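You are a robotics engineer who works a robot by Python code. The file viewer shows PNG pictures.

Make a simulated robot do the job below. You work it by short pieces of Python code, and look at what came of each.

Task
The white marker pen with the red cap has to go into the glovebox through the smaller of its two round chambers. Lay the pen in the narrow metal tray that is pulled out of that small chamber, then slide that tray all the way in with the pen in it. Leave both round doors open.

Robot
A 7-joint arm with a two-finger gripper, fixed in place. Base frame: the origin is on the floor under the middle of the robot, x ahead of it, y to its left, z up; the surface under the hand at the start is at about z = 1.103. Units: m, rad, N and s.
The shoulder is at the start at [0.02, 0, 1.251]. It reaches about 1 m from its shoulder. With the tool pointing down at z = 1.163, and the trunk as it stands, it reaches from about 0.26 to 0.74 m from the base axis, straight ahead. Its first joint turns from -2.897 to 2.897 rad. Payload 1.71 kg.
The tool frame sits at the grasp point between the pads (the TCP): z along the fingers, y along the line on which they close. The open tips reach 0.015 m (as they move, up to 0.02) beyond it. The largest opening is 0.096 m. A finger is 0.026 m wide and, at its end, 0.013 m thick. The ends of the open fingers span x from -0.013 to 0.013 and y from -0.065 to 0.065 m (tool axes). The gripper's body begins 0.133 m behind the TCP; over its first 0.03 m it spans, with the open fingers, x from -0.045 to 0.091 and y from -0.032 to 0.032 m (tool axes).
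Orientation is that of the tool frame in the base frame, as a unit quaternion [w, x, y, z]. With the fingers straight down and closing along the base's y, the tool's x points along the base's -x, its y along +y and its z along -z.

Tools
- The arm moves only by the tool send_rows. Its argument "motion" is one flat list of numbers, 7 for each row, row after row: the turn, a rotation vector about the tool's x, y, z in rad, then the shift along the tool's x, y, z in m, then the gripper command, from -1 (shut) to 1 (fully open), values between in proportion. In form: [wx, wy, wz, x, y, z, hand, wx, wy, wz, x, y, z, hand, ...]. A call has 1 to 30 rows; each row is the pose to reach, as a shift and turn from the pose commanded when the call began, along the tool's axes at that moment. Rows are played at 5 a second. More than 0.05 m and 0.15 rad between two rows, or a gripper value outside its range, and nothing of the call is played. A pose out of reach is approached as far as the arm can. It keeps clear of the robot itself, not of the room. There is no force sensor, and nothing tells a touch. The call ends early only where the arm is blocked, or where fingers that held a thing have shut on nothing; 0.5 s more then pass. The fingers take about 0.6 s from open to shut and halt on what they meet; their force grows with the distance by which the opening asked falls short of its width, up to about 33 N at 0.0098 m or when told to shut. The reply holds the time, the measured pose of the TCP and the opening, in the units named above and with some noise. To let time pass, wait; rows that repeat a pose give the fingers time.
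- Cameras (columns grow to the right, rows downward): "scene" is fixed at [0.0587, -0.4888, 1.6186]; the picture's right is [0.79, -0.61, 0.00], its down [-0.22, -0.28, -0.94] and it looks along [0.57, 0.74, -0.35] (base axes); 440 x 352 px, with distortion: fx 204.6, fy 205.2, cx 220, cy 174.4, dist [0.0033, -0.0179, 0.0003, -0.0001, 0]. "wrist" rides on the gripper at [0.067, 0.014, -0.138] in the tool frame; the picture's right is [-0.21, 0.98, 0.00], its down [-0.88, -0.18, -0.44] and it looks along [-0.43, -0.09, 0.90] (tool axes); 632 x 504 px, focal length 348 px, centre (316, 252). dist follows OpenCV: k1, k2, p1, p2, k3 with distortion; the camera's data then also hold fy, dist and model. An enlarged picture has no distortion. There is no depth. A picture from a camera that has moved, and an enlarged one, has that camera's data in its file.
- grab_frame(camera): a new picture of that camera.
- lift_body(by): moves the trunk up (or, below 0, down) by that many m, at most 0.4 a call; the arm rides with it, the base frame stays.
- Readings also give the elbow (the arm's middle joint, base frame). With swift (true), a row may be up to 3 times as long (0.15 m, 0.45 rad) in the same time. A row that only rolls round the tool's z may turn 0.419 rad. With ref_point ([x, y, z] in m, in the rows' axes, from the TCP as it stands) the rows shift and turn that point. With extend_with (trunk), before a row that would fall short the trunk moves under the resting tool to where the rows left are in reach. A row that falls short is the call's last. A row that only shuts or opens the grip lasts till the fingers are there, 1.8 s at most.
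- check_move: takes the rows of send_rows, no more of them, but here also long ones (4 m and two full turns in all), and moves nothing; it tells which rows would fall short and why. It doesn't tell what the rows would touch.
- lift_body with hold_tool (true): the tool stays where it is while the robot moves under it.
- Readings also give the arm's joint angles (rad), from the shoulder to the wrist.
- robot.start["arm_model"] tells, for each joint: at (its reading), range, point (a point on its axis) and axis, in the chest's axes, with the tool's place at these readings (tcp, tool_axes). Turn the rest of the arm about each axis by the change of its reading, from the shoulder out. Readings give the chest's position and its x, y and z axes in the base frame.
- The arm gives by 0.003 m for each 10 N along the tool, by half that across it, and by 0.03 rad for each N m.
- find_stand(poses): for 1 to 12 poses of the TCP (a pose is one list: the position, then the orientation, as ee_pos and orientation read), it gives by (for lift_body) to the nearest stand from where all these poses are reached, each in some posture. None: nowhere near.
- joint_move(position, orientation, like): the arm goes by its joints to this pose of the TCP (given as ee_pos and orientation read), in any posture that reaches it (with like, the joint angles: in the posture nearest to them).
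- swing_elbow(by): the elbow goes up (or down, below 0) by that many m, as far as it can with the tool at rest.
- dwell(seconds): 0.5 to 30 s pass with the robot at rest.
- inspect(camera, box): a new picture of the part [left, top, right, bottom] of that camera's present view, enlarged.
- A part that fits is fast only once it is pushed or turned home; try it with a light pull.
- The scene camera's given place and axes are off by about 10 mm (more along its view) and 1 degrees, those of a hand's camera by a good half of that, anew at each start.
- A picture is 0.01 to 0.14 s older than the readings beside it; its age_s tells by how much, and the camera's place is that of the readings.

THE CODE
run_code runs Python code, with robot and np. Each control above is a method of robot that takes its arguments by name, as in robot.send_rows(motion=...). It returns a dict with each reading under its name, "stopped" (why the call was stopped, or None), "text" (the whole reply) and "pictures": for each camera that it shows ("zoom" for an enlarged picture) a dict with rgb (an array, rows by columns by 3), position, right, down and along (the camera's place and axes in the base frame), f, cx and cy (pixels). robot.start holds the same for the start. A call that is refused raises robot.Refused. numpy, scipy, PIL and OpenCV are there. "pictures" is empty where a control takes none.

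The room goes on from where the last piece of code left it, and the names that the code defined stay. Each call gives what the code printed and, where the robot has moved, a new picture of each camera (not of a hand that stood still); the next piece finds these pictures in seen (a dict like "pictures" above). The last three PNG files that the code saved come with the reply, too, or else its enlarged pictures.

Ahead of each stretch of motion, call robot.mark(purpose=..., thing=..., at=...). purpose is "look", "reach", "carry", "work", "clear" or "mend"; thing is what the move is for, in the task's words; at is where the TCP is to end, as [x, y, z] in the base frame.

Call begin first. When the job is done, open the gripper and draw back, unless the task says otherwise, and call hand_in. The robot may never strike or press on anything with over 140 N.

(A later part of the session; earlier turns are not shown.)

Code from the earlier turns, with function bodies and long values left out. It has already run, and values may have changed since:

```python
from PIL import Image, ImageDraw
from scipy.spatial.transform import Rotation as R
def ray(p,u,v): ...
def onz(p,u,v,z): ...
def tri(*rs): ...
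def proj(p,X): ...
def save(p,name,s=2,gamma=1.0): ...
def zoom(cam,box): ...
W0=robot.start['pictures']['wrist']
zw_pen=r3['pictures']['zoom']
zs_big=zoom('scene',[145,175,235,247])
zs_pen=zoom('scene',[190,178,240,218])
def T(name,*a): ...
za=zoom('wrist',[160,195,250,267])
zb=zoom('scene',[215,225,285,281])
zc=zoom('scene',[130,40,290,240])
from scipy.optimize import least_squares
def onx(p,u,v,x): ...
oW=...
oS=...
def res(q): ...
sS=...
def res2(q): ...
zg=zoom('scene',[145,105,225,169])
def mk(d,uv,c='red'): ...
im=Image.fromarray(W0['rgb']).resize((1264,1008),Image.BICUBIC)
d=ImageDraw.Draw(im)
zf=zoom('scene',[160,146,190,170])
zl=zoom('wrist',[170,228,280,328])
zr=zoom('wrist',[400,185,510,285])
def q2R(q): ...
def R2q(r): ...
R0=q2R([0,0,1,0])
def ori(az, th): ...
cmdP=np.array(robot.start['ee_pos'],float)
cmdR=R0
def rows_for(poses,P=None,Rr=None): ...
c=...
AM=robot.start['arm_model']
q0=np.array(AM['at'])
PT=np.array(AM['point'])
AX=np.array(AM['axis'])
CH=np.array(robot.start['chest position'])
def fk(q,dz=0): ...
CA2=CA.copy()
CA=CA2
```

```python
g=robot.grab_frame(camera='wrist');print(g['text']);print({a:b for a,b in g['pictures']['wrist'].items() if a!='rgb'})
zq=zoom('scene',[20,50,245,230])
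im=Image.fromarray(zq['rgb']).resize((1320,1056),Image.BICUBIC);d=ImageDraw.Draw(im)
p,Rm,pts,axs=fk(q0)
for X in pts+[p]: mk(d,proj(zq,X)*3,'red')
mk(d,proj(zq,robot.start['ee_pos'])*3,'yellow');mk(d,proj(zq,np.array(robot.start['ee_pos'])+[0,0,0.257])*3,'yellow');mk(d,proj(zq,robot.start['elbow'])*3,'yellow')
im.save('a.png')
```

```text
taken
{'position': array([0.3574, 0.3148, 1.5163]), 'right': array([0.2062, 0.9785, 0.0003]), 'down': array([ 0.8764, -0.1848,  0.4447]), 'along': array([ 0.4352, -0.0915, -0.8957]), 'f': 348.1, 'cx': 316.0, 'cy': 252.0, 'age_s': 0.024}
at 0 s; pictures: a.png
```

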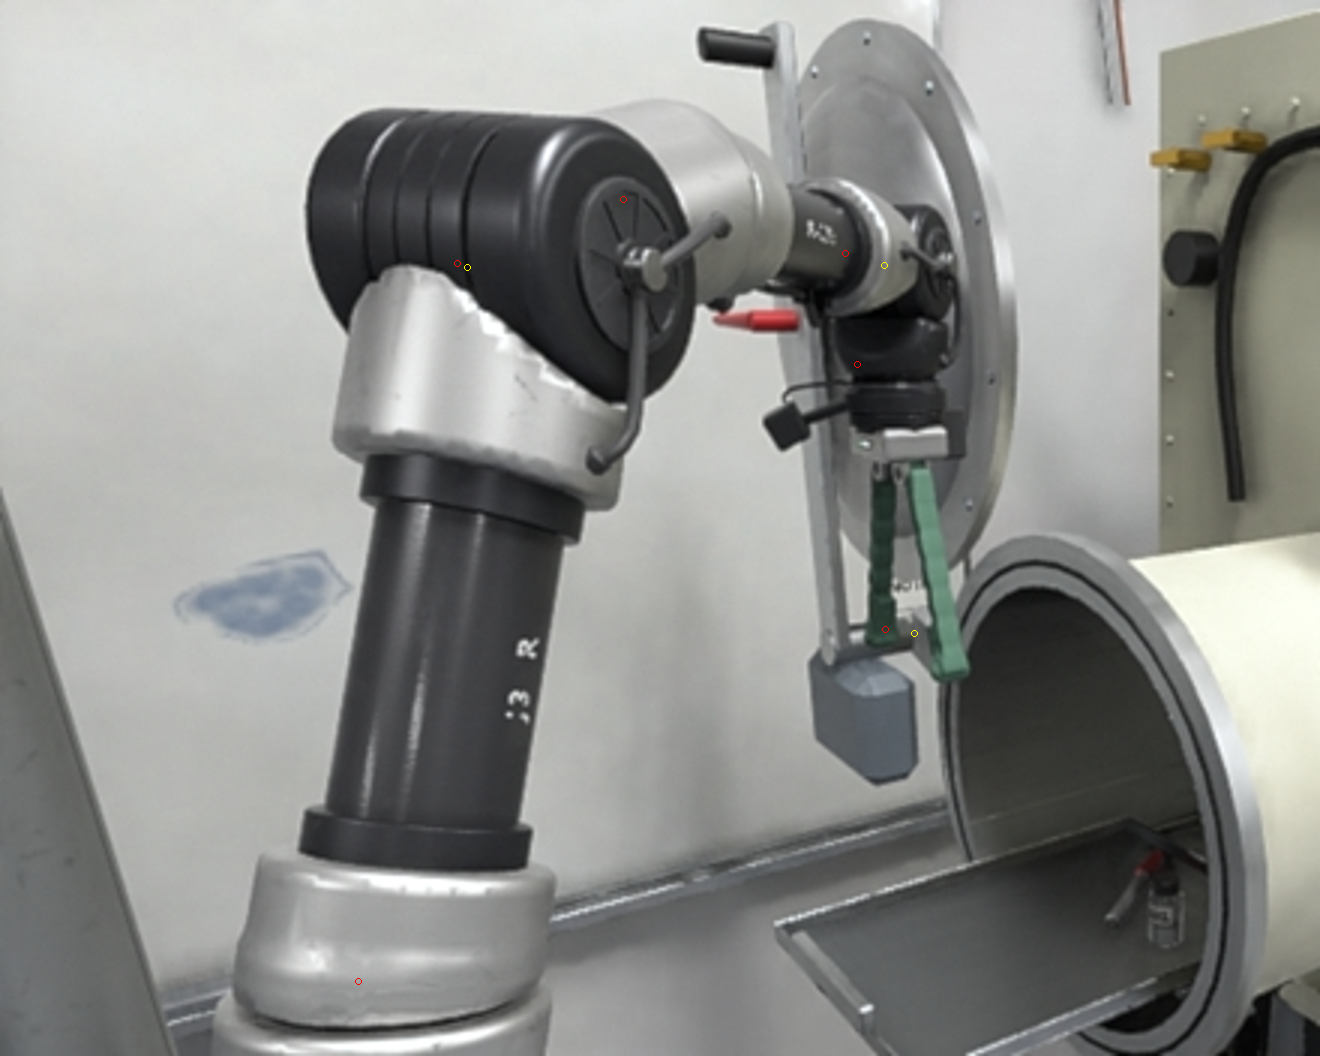

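```python
from scipy.spatial.transform import Slerp
def ik(q,P,Rt,dz=0):
    q=q.copy()
    for it in range(50):
        p,Rm,pts,axs=fk(q,dz)
        e=np.r_[P-p,R.from_matrix(Rt.as_matrix()@Rm.T).as_rotvec()]
        if np.linalg.norm(e)<1e-4:break
        J=np.array([np.r_[np.cross(a,p-x),a] for x,a in zip(pts,axs)]).T
        q+=J.T@np.linalg.solve(J@J.T+1e-4*np.eye(6),e)
    return q
def sim(way,dzs):
    q=q0.copy();P=np.array([0.4,0.3,1.386]);Rr=R0;dz0=0
    for (p,r),dz in zip(way,dzs):
        sl=Slerp([0,1],R.concatenate([Rr,r]))
        for s in np.linspace(0,1,25)[1:]: q=ik(q,P+(np.array(p)-P)*s,sl(s),dz0+(dz-dz0)*s)
        P=np.array(p);Rr=r;dz0=dz
        print(p,np.round(q,2),'elbow',np.round(fk(q,dz)[2][3],2),'wrist',np.round(fk(q,dz)[2][5],3))
way=[([0.55,0.275,1.2],ori(36,38)),([0.635,0.316,1.11],ori(36,38)),([0.50,0.26,1.2],ori(30,38)),([0.47,0.04,1.18],ori(0,38)),([0.57,0.04,0.98],ori(0,38)),([0.61,0.04,0.91],ori(0,38)),([0.49,0.04,0.93],ori(0,55)),([0.7,0.04,0.92],ori(0,55))]
for dz in (0,-0.15,-0.32):
    print(dz);sim(way,[dz]*8)
```

```text
0
[0.55, 0.275, 1.2] [-0.13  0.38  0.37  2.   -0.07  0.13 -0.13] elbow [0.2  0.04 1.61] wrist [0.422 0.182 1.403]
[0.635, 0.316, 1.11] [-0.27  0.69  0.24  1.73 -0.11  0.08 -0.12] elbow [0.29 0.08 1.54] wrist [0.507 0.223 1.313]
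[0.5, 0.26, 1.2] [-0.41  0.25  0.09  2.17 -0.03  0.05 -0.01] elbow [0.14 0.06 1.63] wrist [0.363 0.181 1.403]
[0.47, 0.04, 1.18] [-0.68  0.13 -0.58  2.47  0.11 -0.09  0.02] elbow [0.1  0.04 1.65] wrist [0.312 0.04  1.383]
[0.57, 0.04, 0.98] [-0.29  0.79 -0.22  2.23 -0.08 -0.52  0.27] elbow [0.32 0.08 1.51] wrist [0.412 0.04  1.183]
[0.61, 0.04, 0.91] [-0.26  0.99 -0.2   2.04 -0.08 -0.54  0.29] elbow [0.37 0.08 1.44] wrist [0.452 0.04  1.113]
[0.49, 0.04, 0.93] [-0.36  1.12 -0.2   2.49  0.12 -1.39  0.28] elbow [0.38 0.13 1.39] wrist [0.279 0.04  1.077]
[0.7, 0.04, 0.92] [-0.27  1.14 -0.24  1.86  0.02 -0.78  0.26] elbow [0.39 0.09 1.39] wrist [0.489 0.04  1.067]
-0.15
[0.55, 0.275, 1.2] [-0.21  0.19  0.25  1.75  0.12  0.55 -0.27] elbow [0.13 0.03 1.49] wrist [0.422 0.182 1.403]
[0.635, 0.316, 1.11] [-0.28  0.49  0.21  1.58  0.05  0.42 -0.23] elbow [0.23 0.07 1.44] wrist [0.507 0.223 1.313]
[0.5, 0.26, 1.2] [-0.34  0.06  0.15  1.92  0.02  0.5  -0.05] elbow [0.08 0.03 1.5 ] wrist [0.363 0.181 1.402]
[0.47, 0.04, 1.18] [-0.13 -0.15  0.01  2.2  -0.2   0.44  0.29] elbow [-0.   -0.    1.51] wrist [0.312 0.04  1.383]
[0.57, 0.04, 0.98] [-0.48  0.44 -0.45  2.22 -0.64 -0.18  0.8 ] elbow [0.21 0.08 1.45] wrist [0.412 0.04  1.183]
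[0.61, 0.04, 0.91] [-0.46  0.67 -0.46  2.12 -0.58 -0.31  0.8 ] elbow [0.28 0.11 1.4 ] wrist [0.452 0.04  1.113]
[0.49, 0.04, 0.93] [-0.78  0.73 -0.72  2.65 -0.12 -1.04  0.55] elbow [0.24 0.19 1.38] wrist [0.279 0.04  1.077]
[0.7, 0.04, 0.92] [-0.56  0.88 -0.63  1.98 -0.3  -0.61  0.71] elbow [0.31 0.15 1.33] wrist [0.489 0.04  1.067]
-0.32
[0.55, 0.275, 1.2] [-0.26  0.19  0.21  1.25  0.08  1.05 -0.19] elbow [0.13 0.04 1.32] wrist [0.422 0.182 1.403]
[0.635, 0.316, 1.11] [-0.31  0.42  0.2   1.18  0.03  0.89 -0.18] elbow [0.21 0.07 1.28] wrist [0.507 0.223 1.313]
[0.5, 0.26, 1.2] [-0.32  0.05  0.18  1.43  0.01  1.   -0.03] elbow [0.07 0.02 1.33] wrist [0.363 0.181 1.403]
[0.47, 0.04, 1.18] [-0.12 -0.2   0.01  1.74 -0.1   0.95  0.17] elbow [-0.02 -0.01  1.33] wrist [0.312 0.04  1.383]
[0.57, 0.04, 0.98] [-0.11  0.12 -0.01  2.   -0.18  0.36  0.25] elbow [0.11 0.01 1.33] wrist [0.412 0.04  1.183]
[0.61, 0.04, 0.91] [-0.13  0.3  -0.05  1.99 -0.22  0.2   0.3 ] elbow [0.17 0.02 1.31] wrist [0.452 0.04  1.113]
[0.49, 0.04, 0.93] [-1.44  0.02 -1.3   2.54  0.32 -0.37 -0.2 ] elbow [0.06 0.01 1.33] wrist [0.279 0.04  1.077]
[0.7, 0.04, 0.92] [-0.46  0.48 -0.48  1.92 -0.54 -0.21  0.72] elbow [0.22 0.08 1.27] wrist [0.489 0.04  1.067]
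at 0 s; pictures: none, as the robot has not moved
```

```python
from scipy.interpolate import CubicSpline, PchipInterpolator
cmdG=1.0
def G(w): return w/0.048-1
LOG=[]
def plan(way,v=0.03,w=0.10,nmin=2):
    # way: list of (pos,rot,grip); smooth path from the commanded pose
    Ps=np.array([cmdP]+[np.array(a[0],float) for a in way]);Rs=[cmdR]+[a[1] for a in way];Gs=[cmdG]+[a[2] for a in way]
    L=[0]
    for i in range(len(way)):
        L.append(L[-1]+max(np.linalg.norm(Ps[i+1]-Ps[i])/v,(Rs[i].inv()*Rs[i+1]).magnitude()/w,1e-3))
    L=np.array(L);n=max(nmin,int(np.ceil(L[-1]*1.25)))
    t=np.linspace(0,1,n+1)[1:];s=(0.45*t+0.55*(3*t**2-2*t**3))*L[-1]
    s=np.clip(s,0,L[-1])
    sp=PchipInterpolator(L,Ps);sl=Slerp(L,R.concatenate(Rs))
    return [(sp(x),sl(x),float(np.interp(x,L,Gs))) for x in s]
def play(poses):
    global cmdP,cmdR,cmdG
    r=robot.send_rows(motion=rows_for(poses))
    print(r['text'])
    if r['stopped'] is None: cmdP,cmdR,cmdG=np.array(poses[-1][0]),poses[-1][1],poses[-1][2]
    else: print('STOPPED',r['stopped'])
    print('err',np.array(r['ee_pos'])-cmdP,(cmdR.inv()*q2R(r['orientation'])).as_rotvec())
    LOG.append(r);return r
Rg=ori(36,40);ax=Rg.apply([0,0,1]);Pg=np.array([0.635,0.316,1.112])
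P1=Pg-0.13*ax
ps=plan([(P1,Rg,G(0.04))]);print(len(ps),robot.check_move(motion=rows_for(ps))['text'])
robot.mark(purpose='reach',thing='white marker pen with the red cap',at=[float(x) for x in Pg])
r=play(ps)
```

```text
12 every row is in reach
t: 3.5
ee_pos: [0.5672, 0.2662, 1.2122]
orientation: [0.324, -0.289, 0.895, 0.104]
grip_width: 0.04
joint angles: [-0.054, 0.326, 0.426, 2.037, -0.012, 0.105, -0.206]
elbow: [0.1813, 0.0239, 1.6211]
joints allow a turn about the tool's z of: [4.363, -4.014]
trunk travel left (down, up): [-0.329, 0.056]
chest position: [0.0204, -0.0009, 1.2508]
chest axes: [[0.9999, 0.0001, -0.0165], [-0.0001, 1.0, -0.0001], [0.0165, 0.0001, 0.9999]]
err [-0.0002 -0.0007  0.0006] [0.0034 0.0038 0.0024]
at 4 s; pictures: scene, wrist
```

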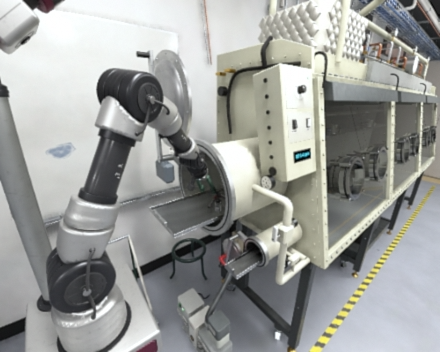

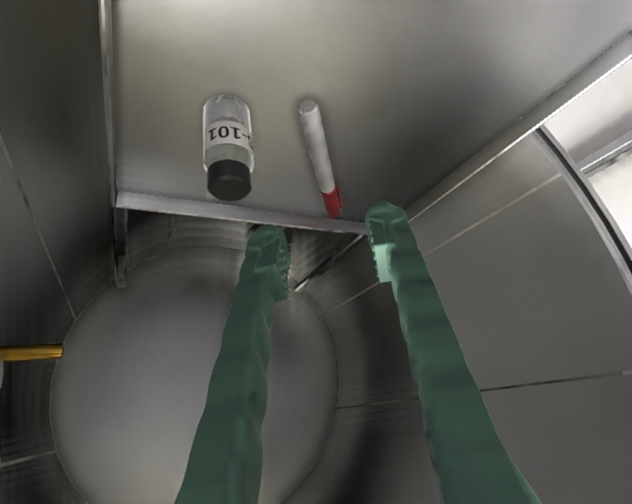

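```python
W1=seen['wrist'];S1=seen['scene'];r1=r
z1p=zoom('wrist',[190,85,365,225]); z1f=zoom('wrist',[235,180,425,331]); 
z1s=zoom('scene',[165,135,255,207])
save(z1p,'a.png',2,0.7);save(z1f,'b.png',2,0.7);save(z1s,'c.png',2.5,0.7)
print({a:b for a,b in W1.items() if a!='rgb'})
print(fk(np.array(r['joint angles']))[:2])
```

```text
{'position': array([0.4475, 0.196 , 1.274 ]), 'right': array([-0.4468,  0.885 ,  0.1308]), 'down': array([0.4208, 0.0789, 0.9038]), 'along': array([ 0.7896,  0.4588, -0.4077]), 'f': 348.1, 'cx': 316.0, 'cy': 252.0, 'age_s': 0.05}
(array([0.5477, 0.2646, 1.2227]), array([[-0.6106, -0.5853,  0.5336],
       [-0.4487,  0.8108,  0.3758],
       [-0.6526, -0.01  , -0.7577]]))
at 4 s; pictures: a.png, b.png, c.png
```

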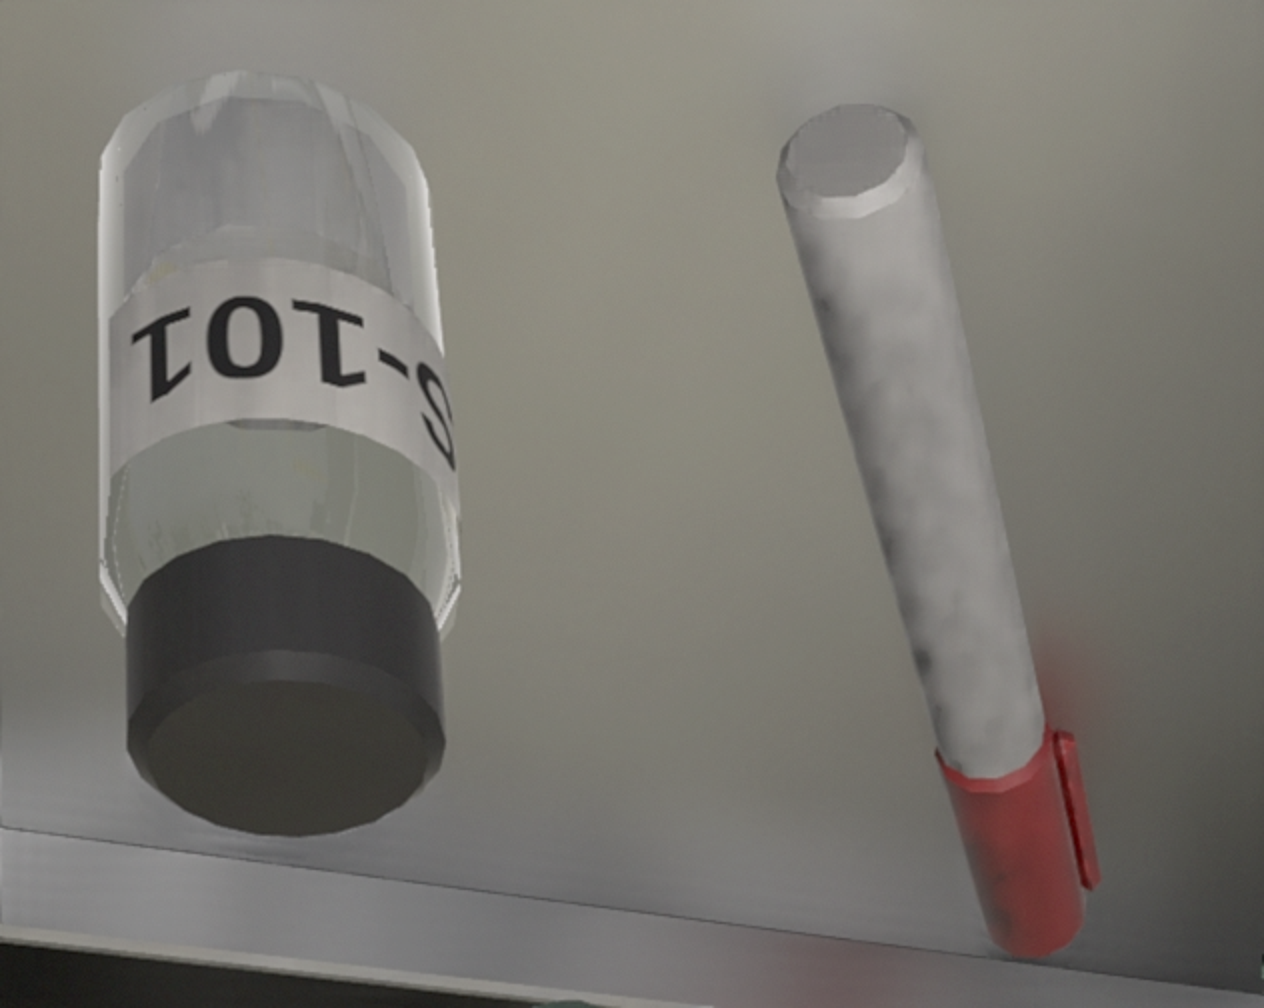

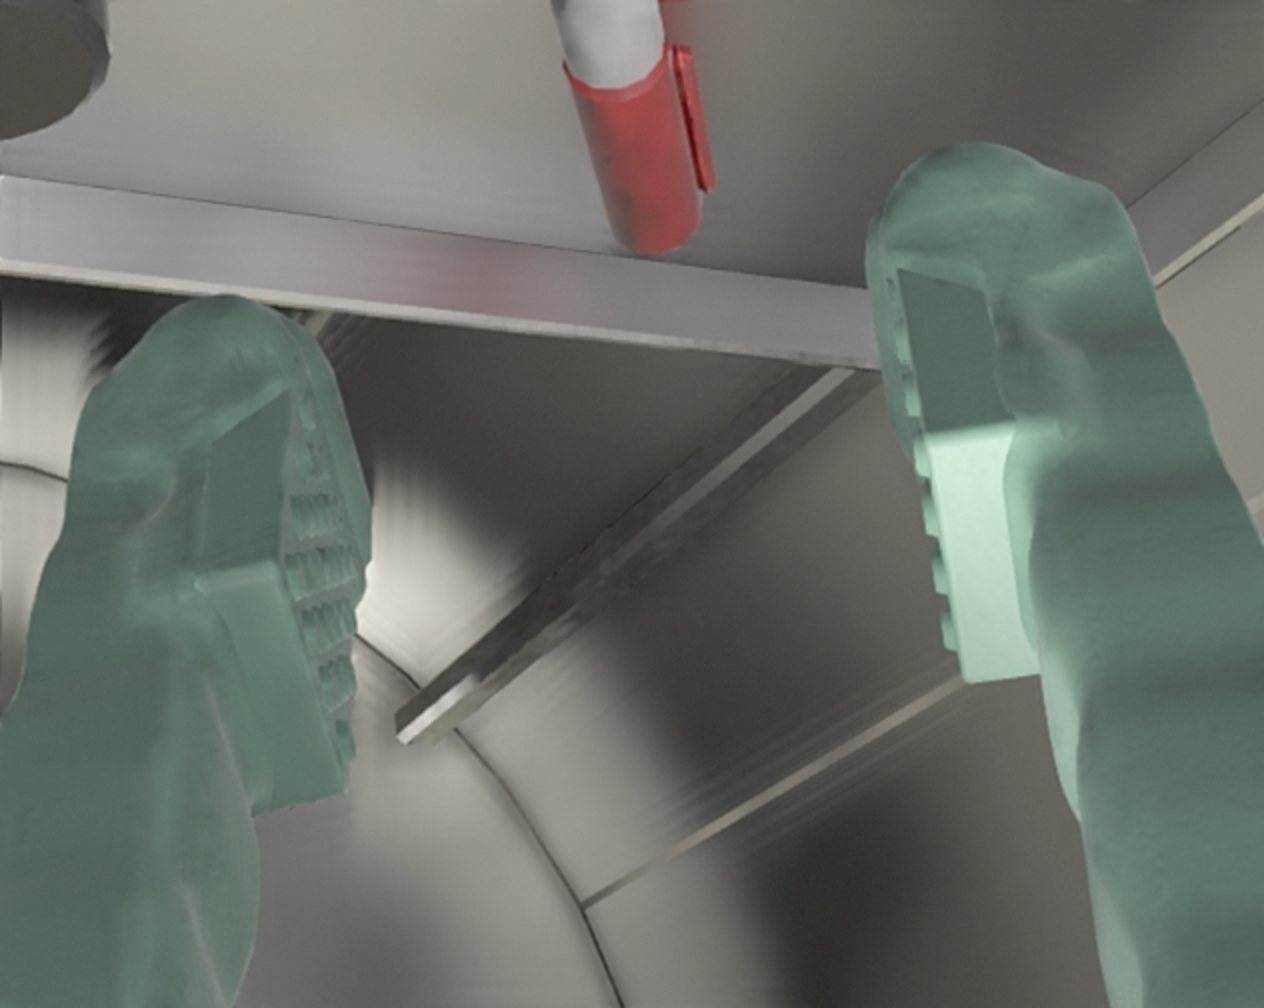

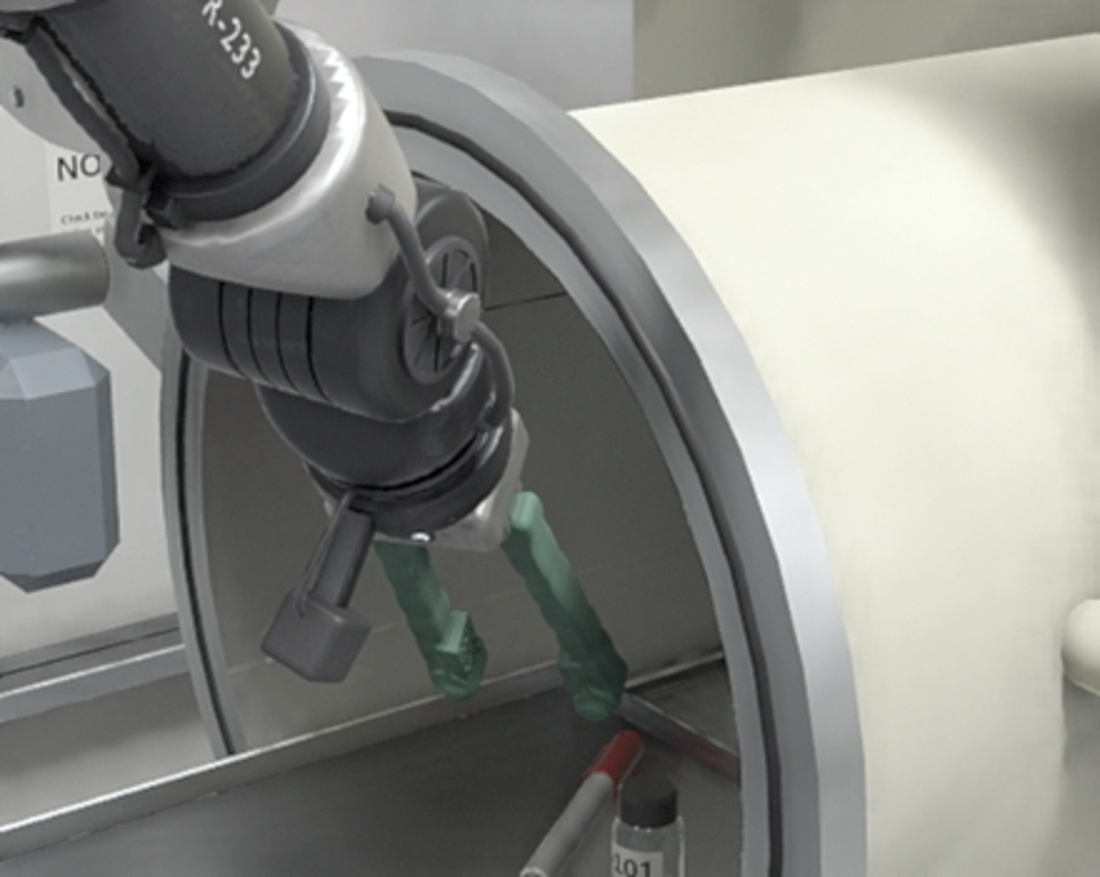

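```python
save(W1,'a.png',2,0.7);save(zw_pen,'b.png',2,0.6);save(W0['rgb'][300:480,220:480],'c.png',4,0.5)
```

```text
at 4 s; pictures: a.png, b.png, c.png
```

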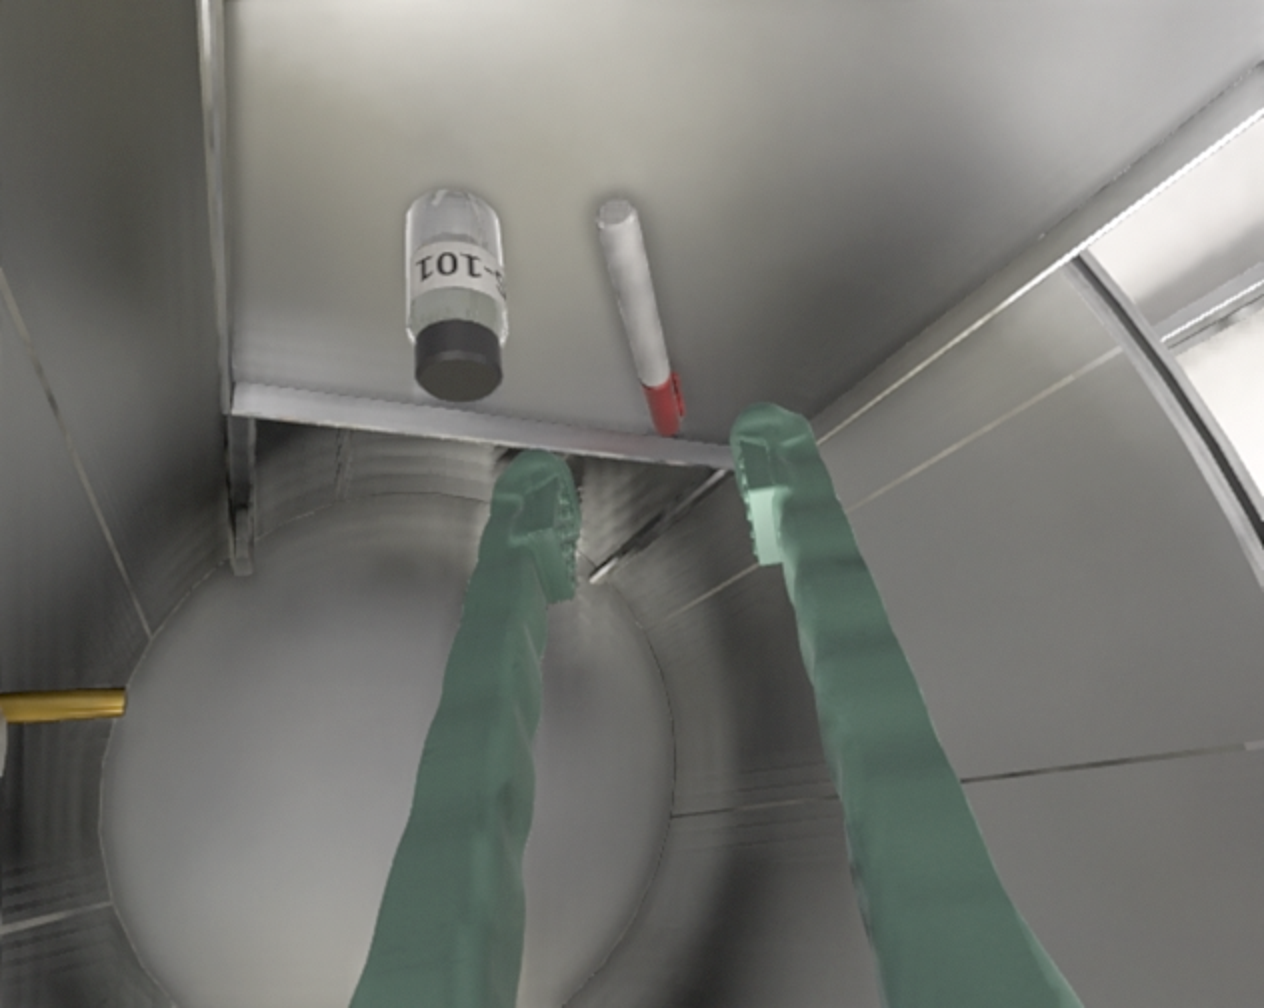

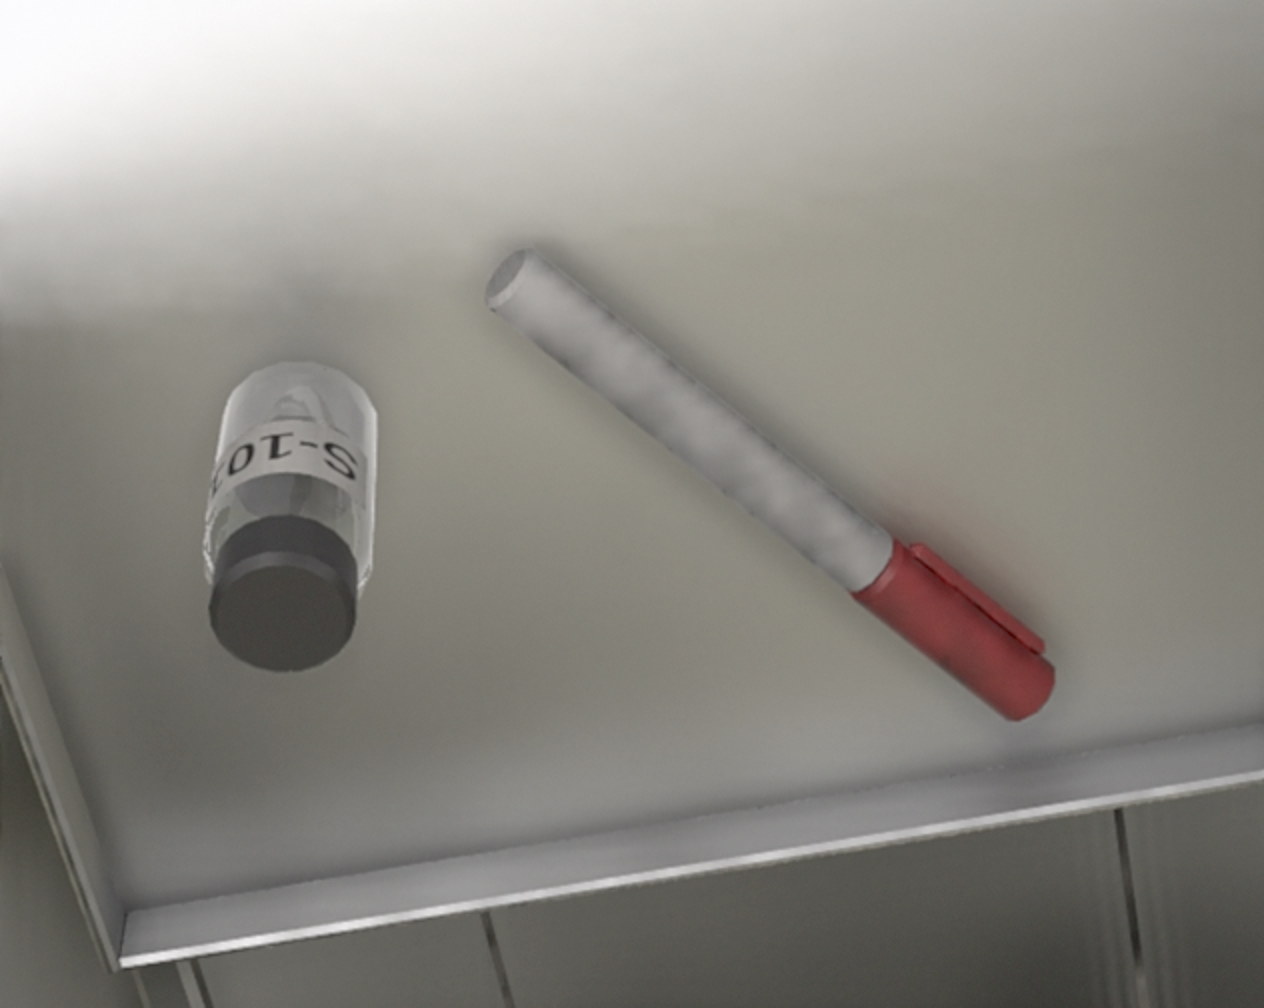

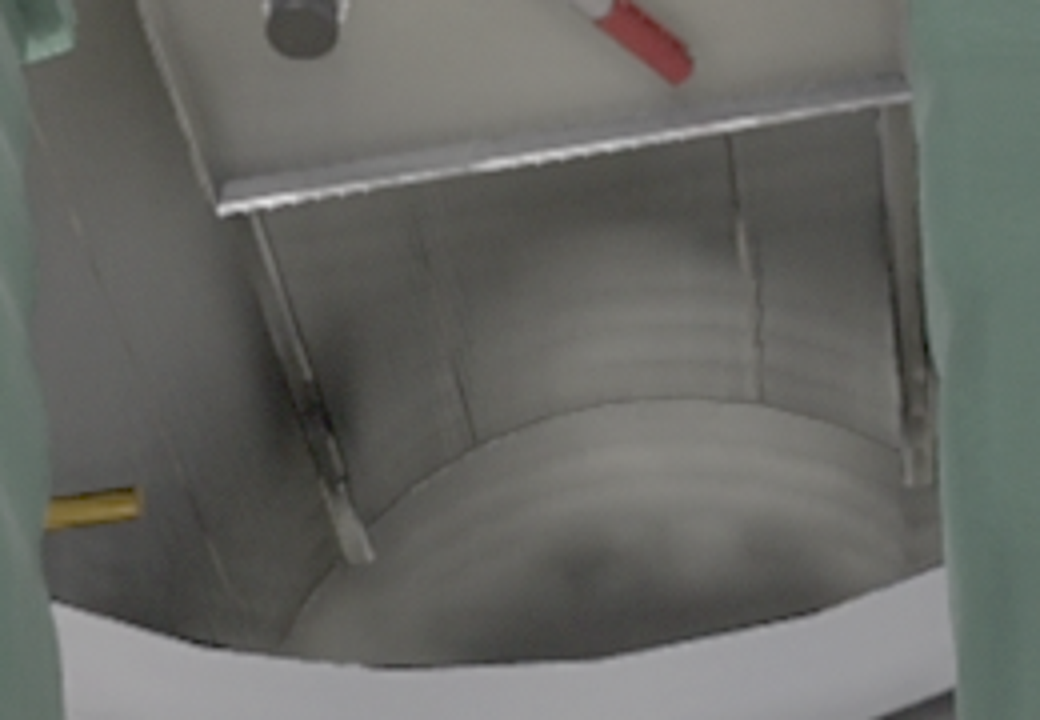

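```python
# tool frame that belongs to a wrist picture (from the given mount)
def camR(p): return np.array([p['right'],p['down'],p['along']]).T
Mr=R0.as_matrix().T@camR(W0); Mr=R.from_matrix(Mr).as_matrix()
print(Mr.T, q2R(r1['orientation']).inv().apply(W1['position']-r1['ee_pos']), (q2R(r1['orientation']).as_matrix().T@camR(W1)).T)
Mt=np.array([0.067,0.014,-0.138])
def isscene(p): return abs(p['position'][1]+0.4888)<1e-3
def toolof(p):
    Rt=camR(p)@Mr.T; return p['position']-Rt@Mt,Rt
def corr(p,c=None):
    c=CAL if c is None else c
    q=dict(p)
    if isscene(p):
        C=R.from_rotvec(c[9:12]).as_matrix()@camR(p); q['position']=p['position']+c[6:9]
    else:
        t,Rt=toolof(p); C=Rt@R.from_rotvec(c[3:6]).as_matrix()@Mr; q['position']=t+Rt@(Mt+c[:3])
    q['right'],q['down'],q['along']=C.T; return q
OBS={
'pw':[(zw_pen,506,274,2),(z1p,846,150,2),(zs_pen,410,643,2.5)],
'pc':[(zw_pen,873,566,2),(z1p,993,739,2)],
'pr':[(zw_pen,1032,696,2),(z1p,1035,922,2),(zs_pen,585,392,2.5)],
'bt':[(zw_pen,282,618,2),(z1p,286,757,2),(zs_pen,617,476,2.5)],
'frt':[(zw_pen,120,962,2),(W1,231,411,2)],
'frb':[(zw_pen,127,911,2),(W1,235,381,2)],
'pin':[(W0,220+139/4,300+501/4,1),(W1,125,702,2)],
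'rr':[(W0,220+361/4,300+560/4,1),(W1,243,574,2)],
'rl':[(W0,220+918/4,300+484/4,1),(z1f,418,742,2)],
'nr':[(zs_big,355,722,2.5),(W0,366,190,2)],
'nl':[(zs_big,55,400,2.5),(W0,867,69,2)],
'sr':[(zb,340,795,2.5),(za,122,265,1.5)],
'sl':[(zb,155,622,2.5),(za,541,180,1.5)],
'slb':[(zb,153,668,2.5),(za,570,143,1.5)],
'shr':[(zb,285,695,2.5),(za,175,273,1.5)],
'shl':[(zb,195,608,2.5),(za,392,232,1.5)],
}
PADS=[[(zl,378,297,1.2,1,-1),(zl,459,505,1.2,-1,-1),(zr,994-758.4,316,1.2,1,1),(zr,1006-758.4,552,1.2,-1,1)],
      [(z1f,273,565,2,1,-1),(z1f,347,793,2,-1,-1),(z1f,924,437,2,1,1),(z1f,966,683,2,-1,1)]]
TIPS=[(zf,243,342,2,W0,[0,0.056,0.009]),(zf,588,510,2,W0,[0,-0.056,0.009]),(z1s,459,673,2.5,W1,[0,0.027,0.013]),(z1s,598,688,2.5,W1,[0,-0.027,0.013])]
LEVEL=[('nr','nl'),('nr','frt'),('sr','sl'),('pw','pr')]
def bundle(verbose=True):
    global CAL,PTS
    names=list(OBS)
    X0=[tri(*[ray(p,u/s,v/s) for p,u,v,s in OBS[n]])[0] for n in names]
    views=sorted({tuple(np.round(o[0]['position'],4)) for n in names for o in OBS[n] if not isscene(o[0])})
    nv=len(views)
    x0=np.r_[np.zeros(12),np.ravel(X0),np.ravel([[0.009,0.044,-0.016],[0.009,0.02,-0.014]]),np.zeros(6*nv)]
    def e(p,u,v,s,X,c): return (proj(corr(p,c),X)-[u/s,v/s])/p['f']
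    def res(x):
        c=x[:12];X=dict(zip(names,x[12:12+3*len(names)].reshape(-1,3)));k=12+3*len(names);pd=x[k:k+6].reshape(-1,3);vv=x[k+6:].reshape(-1,6)
        o=list(c/np.array([.005]*3+[.01]*3+[.01]*3+[.017]*3))+list((vv/np.array([.0005]*3+[.001]*3)).ravel())
        for n in names:
            for p,u,v,s in OBS[n]:
                cc=c.copy()
                if not isscene(p): cc[:6]+=vv[views.index(tuple(np.round(p['position'],4)))]
                o+=list(e(p,u,v,s,X[n],cc)/(0.002 if p['f']<400 else 0.001))
        for a,L in zip(pd,PADS):
            for p,u,v,s,sx,sy in L:
                t,Rt=toolof(p);o+=list(e(p,u,v,s,t+Rt@(a*[sx,sy,1]),c)/0.0015)
        o+=[(pd[1][1]-0.0195)/0.0015,(pd[0][0]-pd[1][0])/0.0002]
        for p,u,v,s,w,a in TIPS:
            t,Rt=toolof(w);o+=list(e(p,u,v,s,t+Rt@np.array(a),c)/0.002)
        for a,b in LEVEL:o.append((X[a][2]-X[b][2])/0.0008)
        return np.array(o)
    f=least_squares(res,x0,x_scale=0.01);CAL=f.x[:12]
    cov=np.linalg.inv(f.jac.T@f.jac);sd=np.sqrt(np.diag(cov))
    PTS=dict(zip(names,f.x[12:12+3*len(names)].reshape(-1,3)))
    print('cost',2*f.cost,len(f.fun)-len(x0),'max',np.abs(f.fun).max(),np.abs(f.fun).argmax());print(CAL,sd[:12])
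    for i,n in enumerate(names):print(n,PTS[n],sd[12+3*i:15+3*i])
    k=12+3*len(names);print(f.x[k:k+6])
    return f
f=bundle();print(np.round(f.fun,1))
d=PTS['pr']-PTS['pw'];print(np.linalg.norm(d),np.degrees(np.arctan2(d[1],d[0])))
```

```text
[[-0.2062  0.9785 -0.0003]
 [-0.8764 -0.1848 -0.4447]
 [-0.4352 -0.0915  0.8957]] [ 0.0666  0.0129 -0.1359] [[-0.2033  0.9791 -0.0023]
 [-0.876  -0.1829 -0.4464]
 [-0.4375 -0.0888  0.8949]]
cost 25.05797642128977 46 max 1.985873998516215 7
[ 0.004  -0.0037 -0.0069  0.0034 -0.002   0.0054  0.0096  0.0199 -0.0114
  0.008  -0.0103 -0.0005] [0.0015 0.0006 0.0018 0.0029 0.0037 0.0025 0.0038 0.0051 0.0044 0.0044
 0.004  0.0037]
pw [0.5765 0.273  1.1098] [0.0013 0.001  0.0018]
pc [0.6495 0.3263 1.1096] [0.0015 0.0013 0.0018]
pr [0.6844 0.3512 1.1102] [0.0016 0.0015 0.0018]
bt [0.6025 0.2304 1.1617] [0.0014 0.001  0.0017]
frt [0.7049 0.1706 1.1177] [0.0023 0.0014 0.0018]
frb [0.7037 0.1709 1.1048] [0.0025 0.0015 0.0023]
pin [0.7304 0.1484 1.2198] [0.0024 0.0015 0.0016]
rr [0.9442 0.1722 1.097 ] [0.0052 0.0022 0.0029]
rl [0.9453 0.4298 1.0963] [0.0037 0.0026 0.0024]
nr [0.3396 0.1685 1.1177] [0.0017 0.0013 0.0018]
nl [0.3398 0.4324 1.1175] [0.0015 0.0013 0.0018]
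sr [0.525  0.0023 0.9281] [0.0024 0.002  0.003 ]
sl [0.5252 0.0791 0.9281] [0.0022 0.0018 0.003 ]
slb [0.5249 0.0798 0.911 ] [0.0023 0.0018 0.0032]
shr [0.5221 0.0213 0.9489] [0.0023 0.0019 0.003 ]
shl [0.5229 0.0596 0.9487] [0.0022 0.0018 0.0029]
[ 0.0087  0.0412 -0.0238  0.0086  0.0199 -0.0213]
[ 0.8 -0.7 -1.4  0.3 -0.2  0.5  1.   2.  -1.1  0.5 -0.6 -0.  -0.1  0.4
 -0.1 -0.2  0.  -0.7  0.3 -0.6 -0.1  0.5 -0.   0.4 -0.5  0.3  0.2  0.1
 -0.3  0.3  0.  -0.1 -0.1  0.1  0.4  0.2 -0.3 -0.2 -0.5  0.4  0.3 -0.
 -0.2 -0.1 -0.4 -0.6 -0.1  0.1  0.1 -0.1 -0.2  0.2  0.2 -0.2  0.4 -0.2
 -0.2  0.1  0.2 -0.1 -0.2  0.1  0.4 -0.6 -0.2  0.2 -0.6  0.3  0.   0.6
  0.6 -0.3 -0.  -0.4 -0.1  0.2  0.   0.1  0.3 -0.3 -0.  -0.2 -0.1  0.
 -0.   0.1  0.2 -0.1  0.  -0.1  0.1 -0.   0.  -0.1 -0.2 -0.5 -0.3 -0.2
 -0.9  0.7  0.9  0.   0.6 -0.8 -0.4  0.5  0.7  0.3 -0.4 -0.   0.3  0.3
  0.3  0.5  0.4  0.7  1.3 -0.6 -0.5 -0.4  0.2 -0.   0.1 -0.5]
0.1332940658181535 35.92018278410527
at 4 s; pictures: none, as the robot has not moved
```

```python
def res(q):
    return [np.hypot(*(onx(corr(p),u,v,q[0])[1:]-q[1:3]))-q[3] for p,u,v in oW+oS]
fb=least_squares(res,[0.56,0.3,1.2,0.2]);print(fb.x,np.abs(fb.fun).max())
for a in [(zc,590/3,575/3),(W0,680/2,933/2),(W0,1136/2,640/2),(zc,575/3,527/3),(W0,228/2,780/2)]:
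    X=onx(corr(a[0]),*a[1:],fb.x[0]);print(np.hypot(*(X[1:]-fb.x[1:3])))
ys=(PTS['sr'][1]+PTS['sl'][1])/2
f2=least_squares(lambda q:[np.hypot(*(onx(corr(p),u,v,q[0])[1:]-[ys,q[1]]))-q[2] for p,u,v in sS],[0.7,0.9,0.05]);print(ys,f2.x)
pm=(PTS['pw']+PTS['pr'])/2;u=d/np.linalg.norm(d);nrm=np.array([u[1],-u[0],0])
print('bottle along,lat',(PTS['bt']-pm)@u,(PTS['bt']-pm)@nrm)
def rim(X,rad=0.188): return np.hypot(rad-np.hypot(*(X[1:]-fb.x[1:3])),max(0,fb.x[0]-X[0]))
# cable hub offset
t,Rt=toolof(W1); o,dd=ray(corr(z1s),466/2.5,316/2.5)
ff=least_squares(lambda a:np.cross(t+Rt@np.array([0,a[0],a[1]])-o,dd),[-0.05,-0.257]);print('hub',ff.x)
q=np.array(r1['joint angles']);_,Rm,pts,axs=fk(q);print('j6 axis',axs[5],'forearm',axs[4])
wc=t+Rt@[0,0,-0.257]
ff=least_squares(lambda a:np.cross(wc+axs[5]*a[0]-o,dd),[-0.05]);print('hub along j6',ff.x,ff.fun,proj(corr(z1s),wc)*2.5,(wc-o)@z1s['along']/z1s['f']/2.5)
for th in (36,40,43,46):
    Rr=ori(36,th);P=pm-0.003*u;P[2]=1.124
    print(th,[round(rim(P+Rr.apply([0,0,-s])),3) for s in (0.2,0.257,0.29,0.32,0.36)],'hub',rim(P+Rr.apply([0,0,-0.257])+axs[5]*ff.x[0]))
```

```text
[0.5498 0.2982 1.2108 0.2101] 0.006275711914481175
0.18863366754083313
0.19017423337247277
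0.19147994605639684
0.23047467346491168
0.22941868746550526
0.04074189792778325 [0.6695 0.9449 0.0536]
bottle along,lat -0.07041752744780617 0.049745643303363236
hub [-0.0404 -0.2425]
j6 axis [-0.448   0.8854  0.1238] forearm [ 0.6059  0.4024 -0.6863]
hub along j6 [-0.0478] [ 0. -0. -0.] [328.4591 278.1624] 0.0003013530763520026
36 [np.float64(0.095), np.float64(0.063), np.float64(0.062), np.float64(0.075), np.float64(0.103)] hub 0.03183461031165432
40 [np.float64(0.1), np.float64(0.074), np.float64(0.076), np.float64(0.088), np.float64(0.115)] hub 0.04139423134402366
43 [np.float64(0.103), np.float64(0.082), np.float64(0.086), np.float64(0.098), np.float64(0.125)] hub 0.0486729846867125
46 [np.float64(0.106), np.float64(0.09), np.float64(0.095), np.float64(0.108), np.float64(0.134)] hub 0.055770090546415386
at 4 s; pictures: none, as the robot has not moved
```

```python
Pg=pm-0.003*u;Pg[2]=1.124
P2=Pg-0.010*u+[0,0,0.024]
robot.mark(purpose='reach',thing='white marker pen with the red cap',at=[float(x) for x in Pg])
r2_=play(plan([(P2,Rg,G(0.036))],v=0.022))
z2p=zoom('wrist',[220,90,440,265]);z2s=zoom('scene',[185,165,245,213]);z2w=zoom('scene',[170,130,250,194])
save(z2p,'a.png',2,0.7);save(z2s,'b.png',2.5,0.6);save(z2w,'c.png',2,0.7)
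```

```text
t: 5.2
ee_pos: [0.6189, 0.3044, 1.1469]
orientation: [0.324, -0.29, 0.894, 0.106]
grip_width: 0.0368
joint angles: [-0.246, 0.539, 0.255, 1.887, -0.042, 0.031, -0.169]
elbow: [0.2487, 0.0674, 1.5749]
joints allow a turn about the tool's z of: [4.538, -4.014]
trunk travel left (down, up): [-0.329, 0.056]
chest position: [0.0203, -0.001, 1.2508]
chest axes: [[0.9999, 0.0001, -0.0164], [-0.0001, 1.0, 0.0], [0.0164, 0.0, 0.9999]]
err [-0.001  -0.0001 -0.0011] [-0.001   0.0022  0.0013]
at 5 s; pictures: scene, wrist, a.png, b.png, c.png
```

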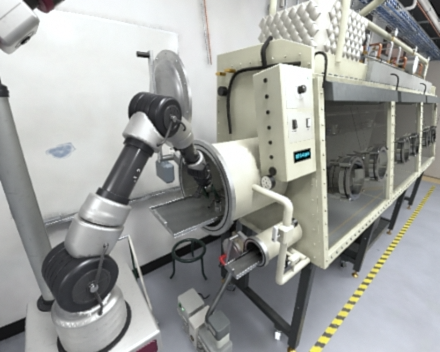

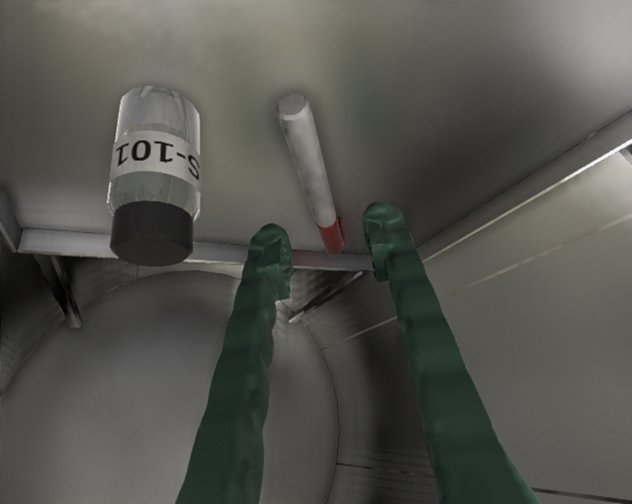

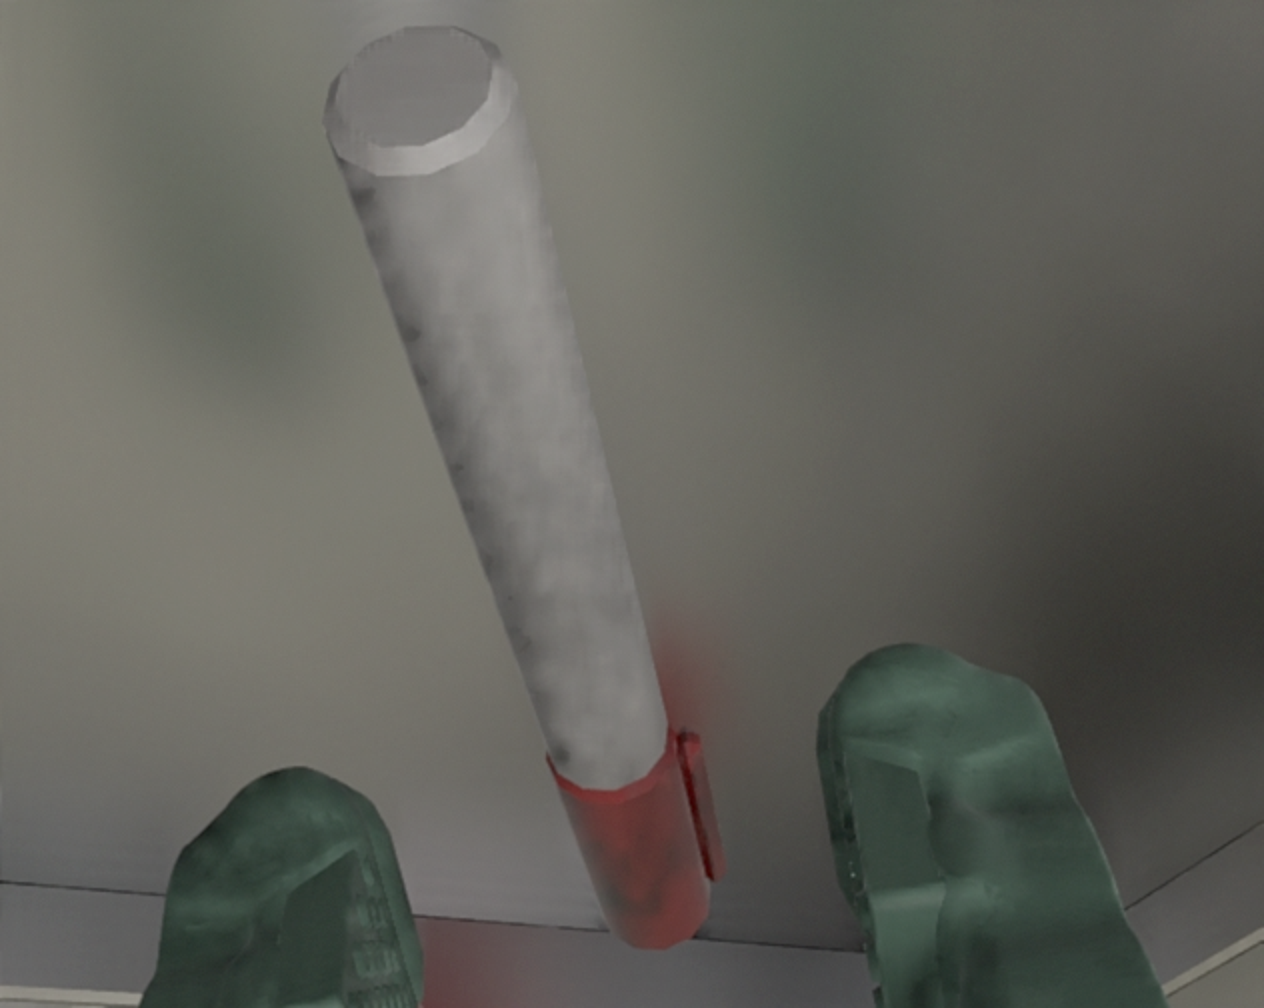

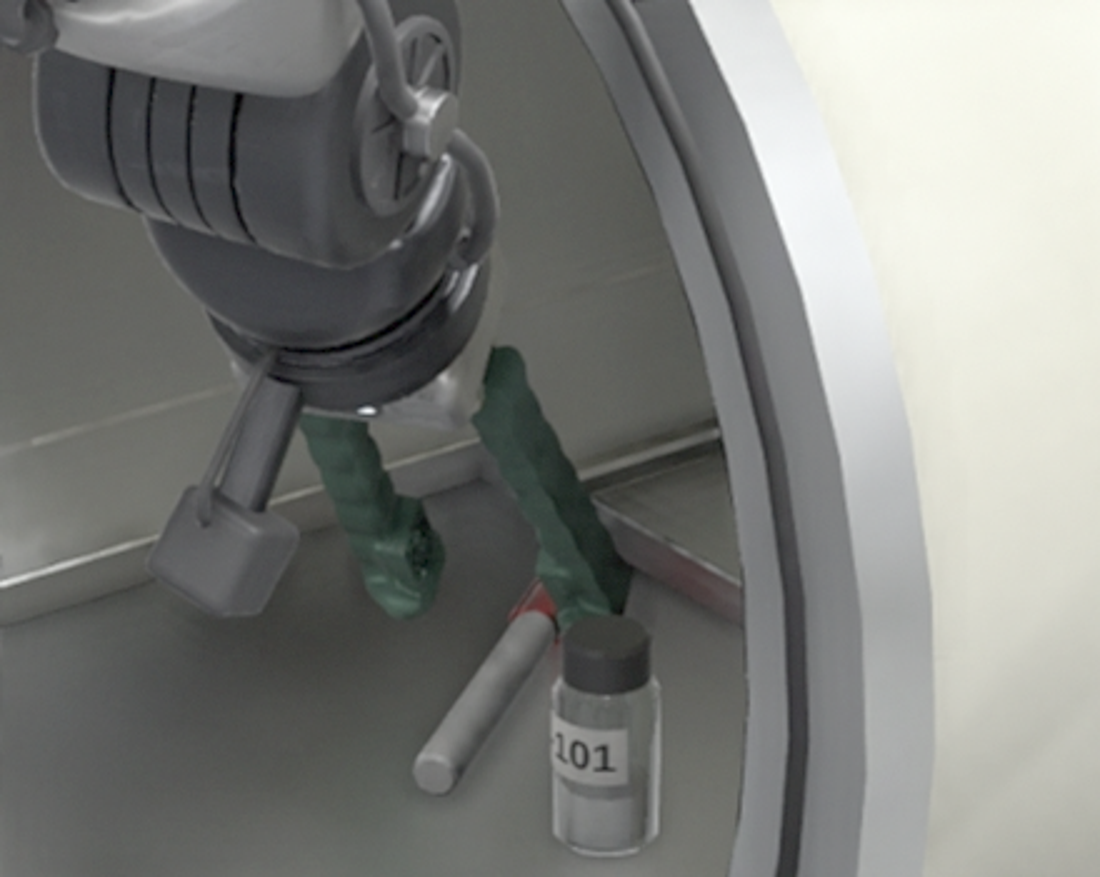

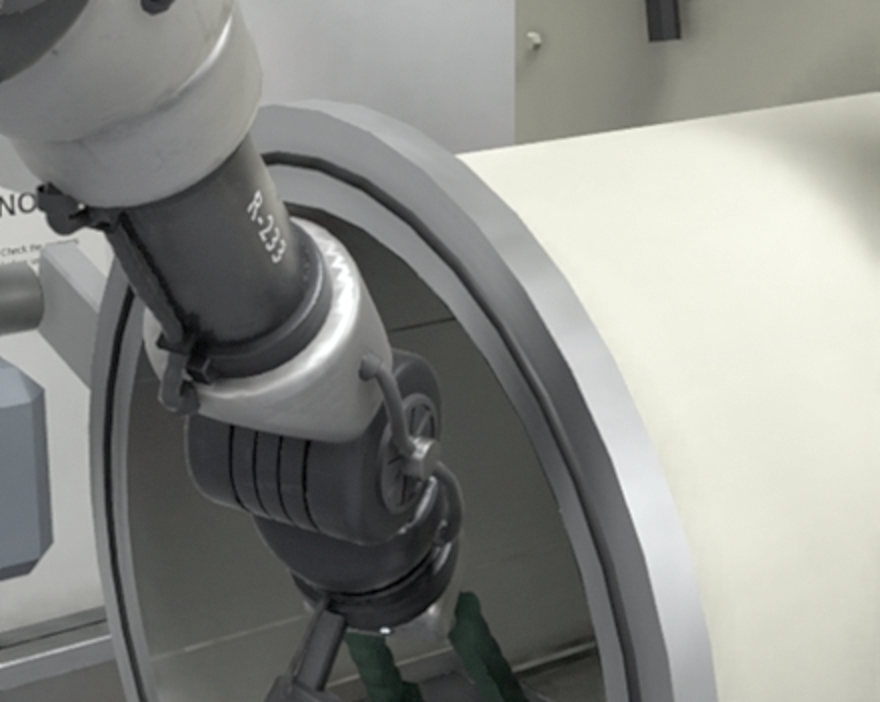

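```python
W2=seen['wrist']
OBS['pw'].append((z2p,415,87,2));OBS['pc'].append((z2p,610,742,2));OBS['pr'].append((z2p,656,909,2))
OBS['frt'].append((W2,18,251,1));OBS['frb'].append((W2,22,228,1))
f=bundle()
d=PTS['pr']-PTS['pw'];print(np.linalg.norm(d),np.degrees(np.arctan2(d[1],d[0])))
c2=corr(z2p);t,Rt=toolof(z2p);print(t)
print('pen dia',np.hypot(517-325,30)/2/c2['f']*((PTS['pw']-c2['position'])@c2['along']))
for uv in [(290,768),(898,645)]:
    o,dd=ray(c2,uv[0]/2,uv[1]/2);o=Rt.T@(o-t);dd=Rt.T@dd
    for zz in (0.011,0.014,0.017):
        X=o+dd*(zz-o[2])/dd[2];print(X,(Rt@X)[2])
print('pen in tool',Rt.T@(PTS['pw']-t),Rt.T@(PTS['pr']-t))
```

```text
cost 32.15634560201615 56 max 1.8633856469975336 7
[ 0.0034 -0.0033 -0.008   0.0056  0.0004  0.0071  0.0076  0.0186 -0.0106
  0.0079 -0.0104 -0.0021] [0.0013 0.0005 0.0016 0.0025 0.0031 0.0023 0.0036 0.0046 0.0042 0.0043
 0.0037 0.0035]
pw [0.5764 0.2721 1.1097] [0.0012 0.0008 0.0016]
pc [0.6499 0.3252 1.1091] [0.0013 0.0011 0.0016]
pr [0.6846 0.3499 1.1099] [0.0014 0.0012 0.0015]
bt [0.6024 0.2294 1.1618] [0.0013 0.0008 0.0015]
frt [0.705  0.1692 1.1176] [0.0019 0.0012 0.0016]
frb [0.7035 0.1691 1.1048] [0.0019 0.0012 0.0018]
pin [0.7305 0.1469 1.22  ] [0.0022 0.0013 0.0015]
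rr [0.9447 0.1699 1.0963] [0.0049 0.0019 0.0028]
rl [0.9463 0.428  1.0951] [0.0034 0.0023 0.0022]
nr [0.3389 0.1675 1.1177] [0.0016 0.0012 0.0016]
nl [0.3396 0.4322 1.1174] [0.0015 0.0012 0.0017]
sr [0.5239 0.0005 0.9285] [0.0022 0.0017 0.0027]
sl [0.5243 0.0774 0.9284] [0.0021 0.0015 0.0027]
slb [0.5239 0.0781 0.9113] [0.0021 0.0016 0.0029]
shr [0.521  0.0195 0.9492] [0.0021 0.0017 0.0027]
shl [0.5219 0.0579 0.949 ] [0.002  0.0016 0.0026]
[ 0.0087  0.0411 -0.0252  0.0086  0.0198 -0.0227]
0.13330438650362195 35.74040877832713
[0.6192 0.3029 1.1456]
pen dia 0.012561915956781139
[ 0.014  -0.0251  0.011 ] -0.01745018034316402
[ 0.013  -0.0257  0.014 ] -0.019066289102858864
[ 0.0119 -0.0264  0.017 ] -0.0206823978625537
[0.0139 0.0265 0.011 ] -0.017359944246440363
[0.0129 0.0268 0.014 ] -0.01897432855778836
[0.0118 0.0271 0.017 ] -0.02058871286913637
pen in tool [ 0.0635  0.0001 -0.0061] [-0.0391 -0.0002  0.0791]
at 5 s; pictures: none, as the robot has not moved
```

```python
Pg=P2+0.010*u;Pg[2]=1.1245
r3_=play(plan([(Pg,Rg,G(0.03))],v=0.009))
z3p=zoom('wrist',[220,140,440,315]);z3s=zoom('scene',[190,178,240,218])
save(z3p,'a.png',2,0.7);save(z3s,'b.png',2.5,0.6)
print(toolof(z3p)[0])
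for n in ('pw','pc','pr'):print(proj(corr(z3p),PTS[n])*2)
```

```text
t: 6.4
ee_pos: [0.6255, 0.3096, 1.1235]
orientation: [0.325, -0.288, 0.894, 0.108]
grip_width: 0.0301
joint angles: [-0.258, 0.595, 0.244, 1.873, -0.044, -0.016, -0.173]
elbow: [0.2652, 0.0771, 1.5621]
joints allow a turn about the tool's z of: [4.538, -4.189]
trunk travel left (down, up): [-0.329, 0.056]
chest position: [0.0203, -0.0009, 1.2508]
chest axes: [[0.9999, 0.0001, -0.0164], [-0.0001, 1.0, -0.0001], [0.0164, 0.0001, 0.9999]]
err [-0.0025 -0.0008 -0.001 ] [-0.0027 -0.0011  0.006 ]
[0.6274 0.3091 1.1229]
[421.9115 -31.044 ]
[634.8125 611.2138]
[680.9883 763.8511]
at 6 s; pictures: scene, wrist, a.png, b.png
```

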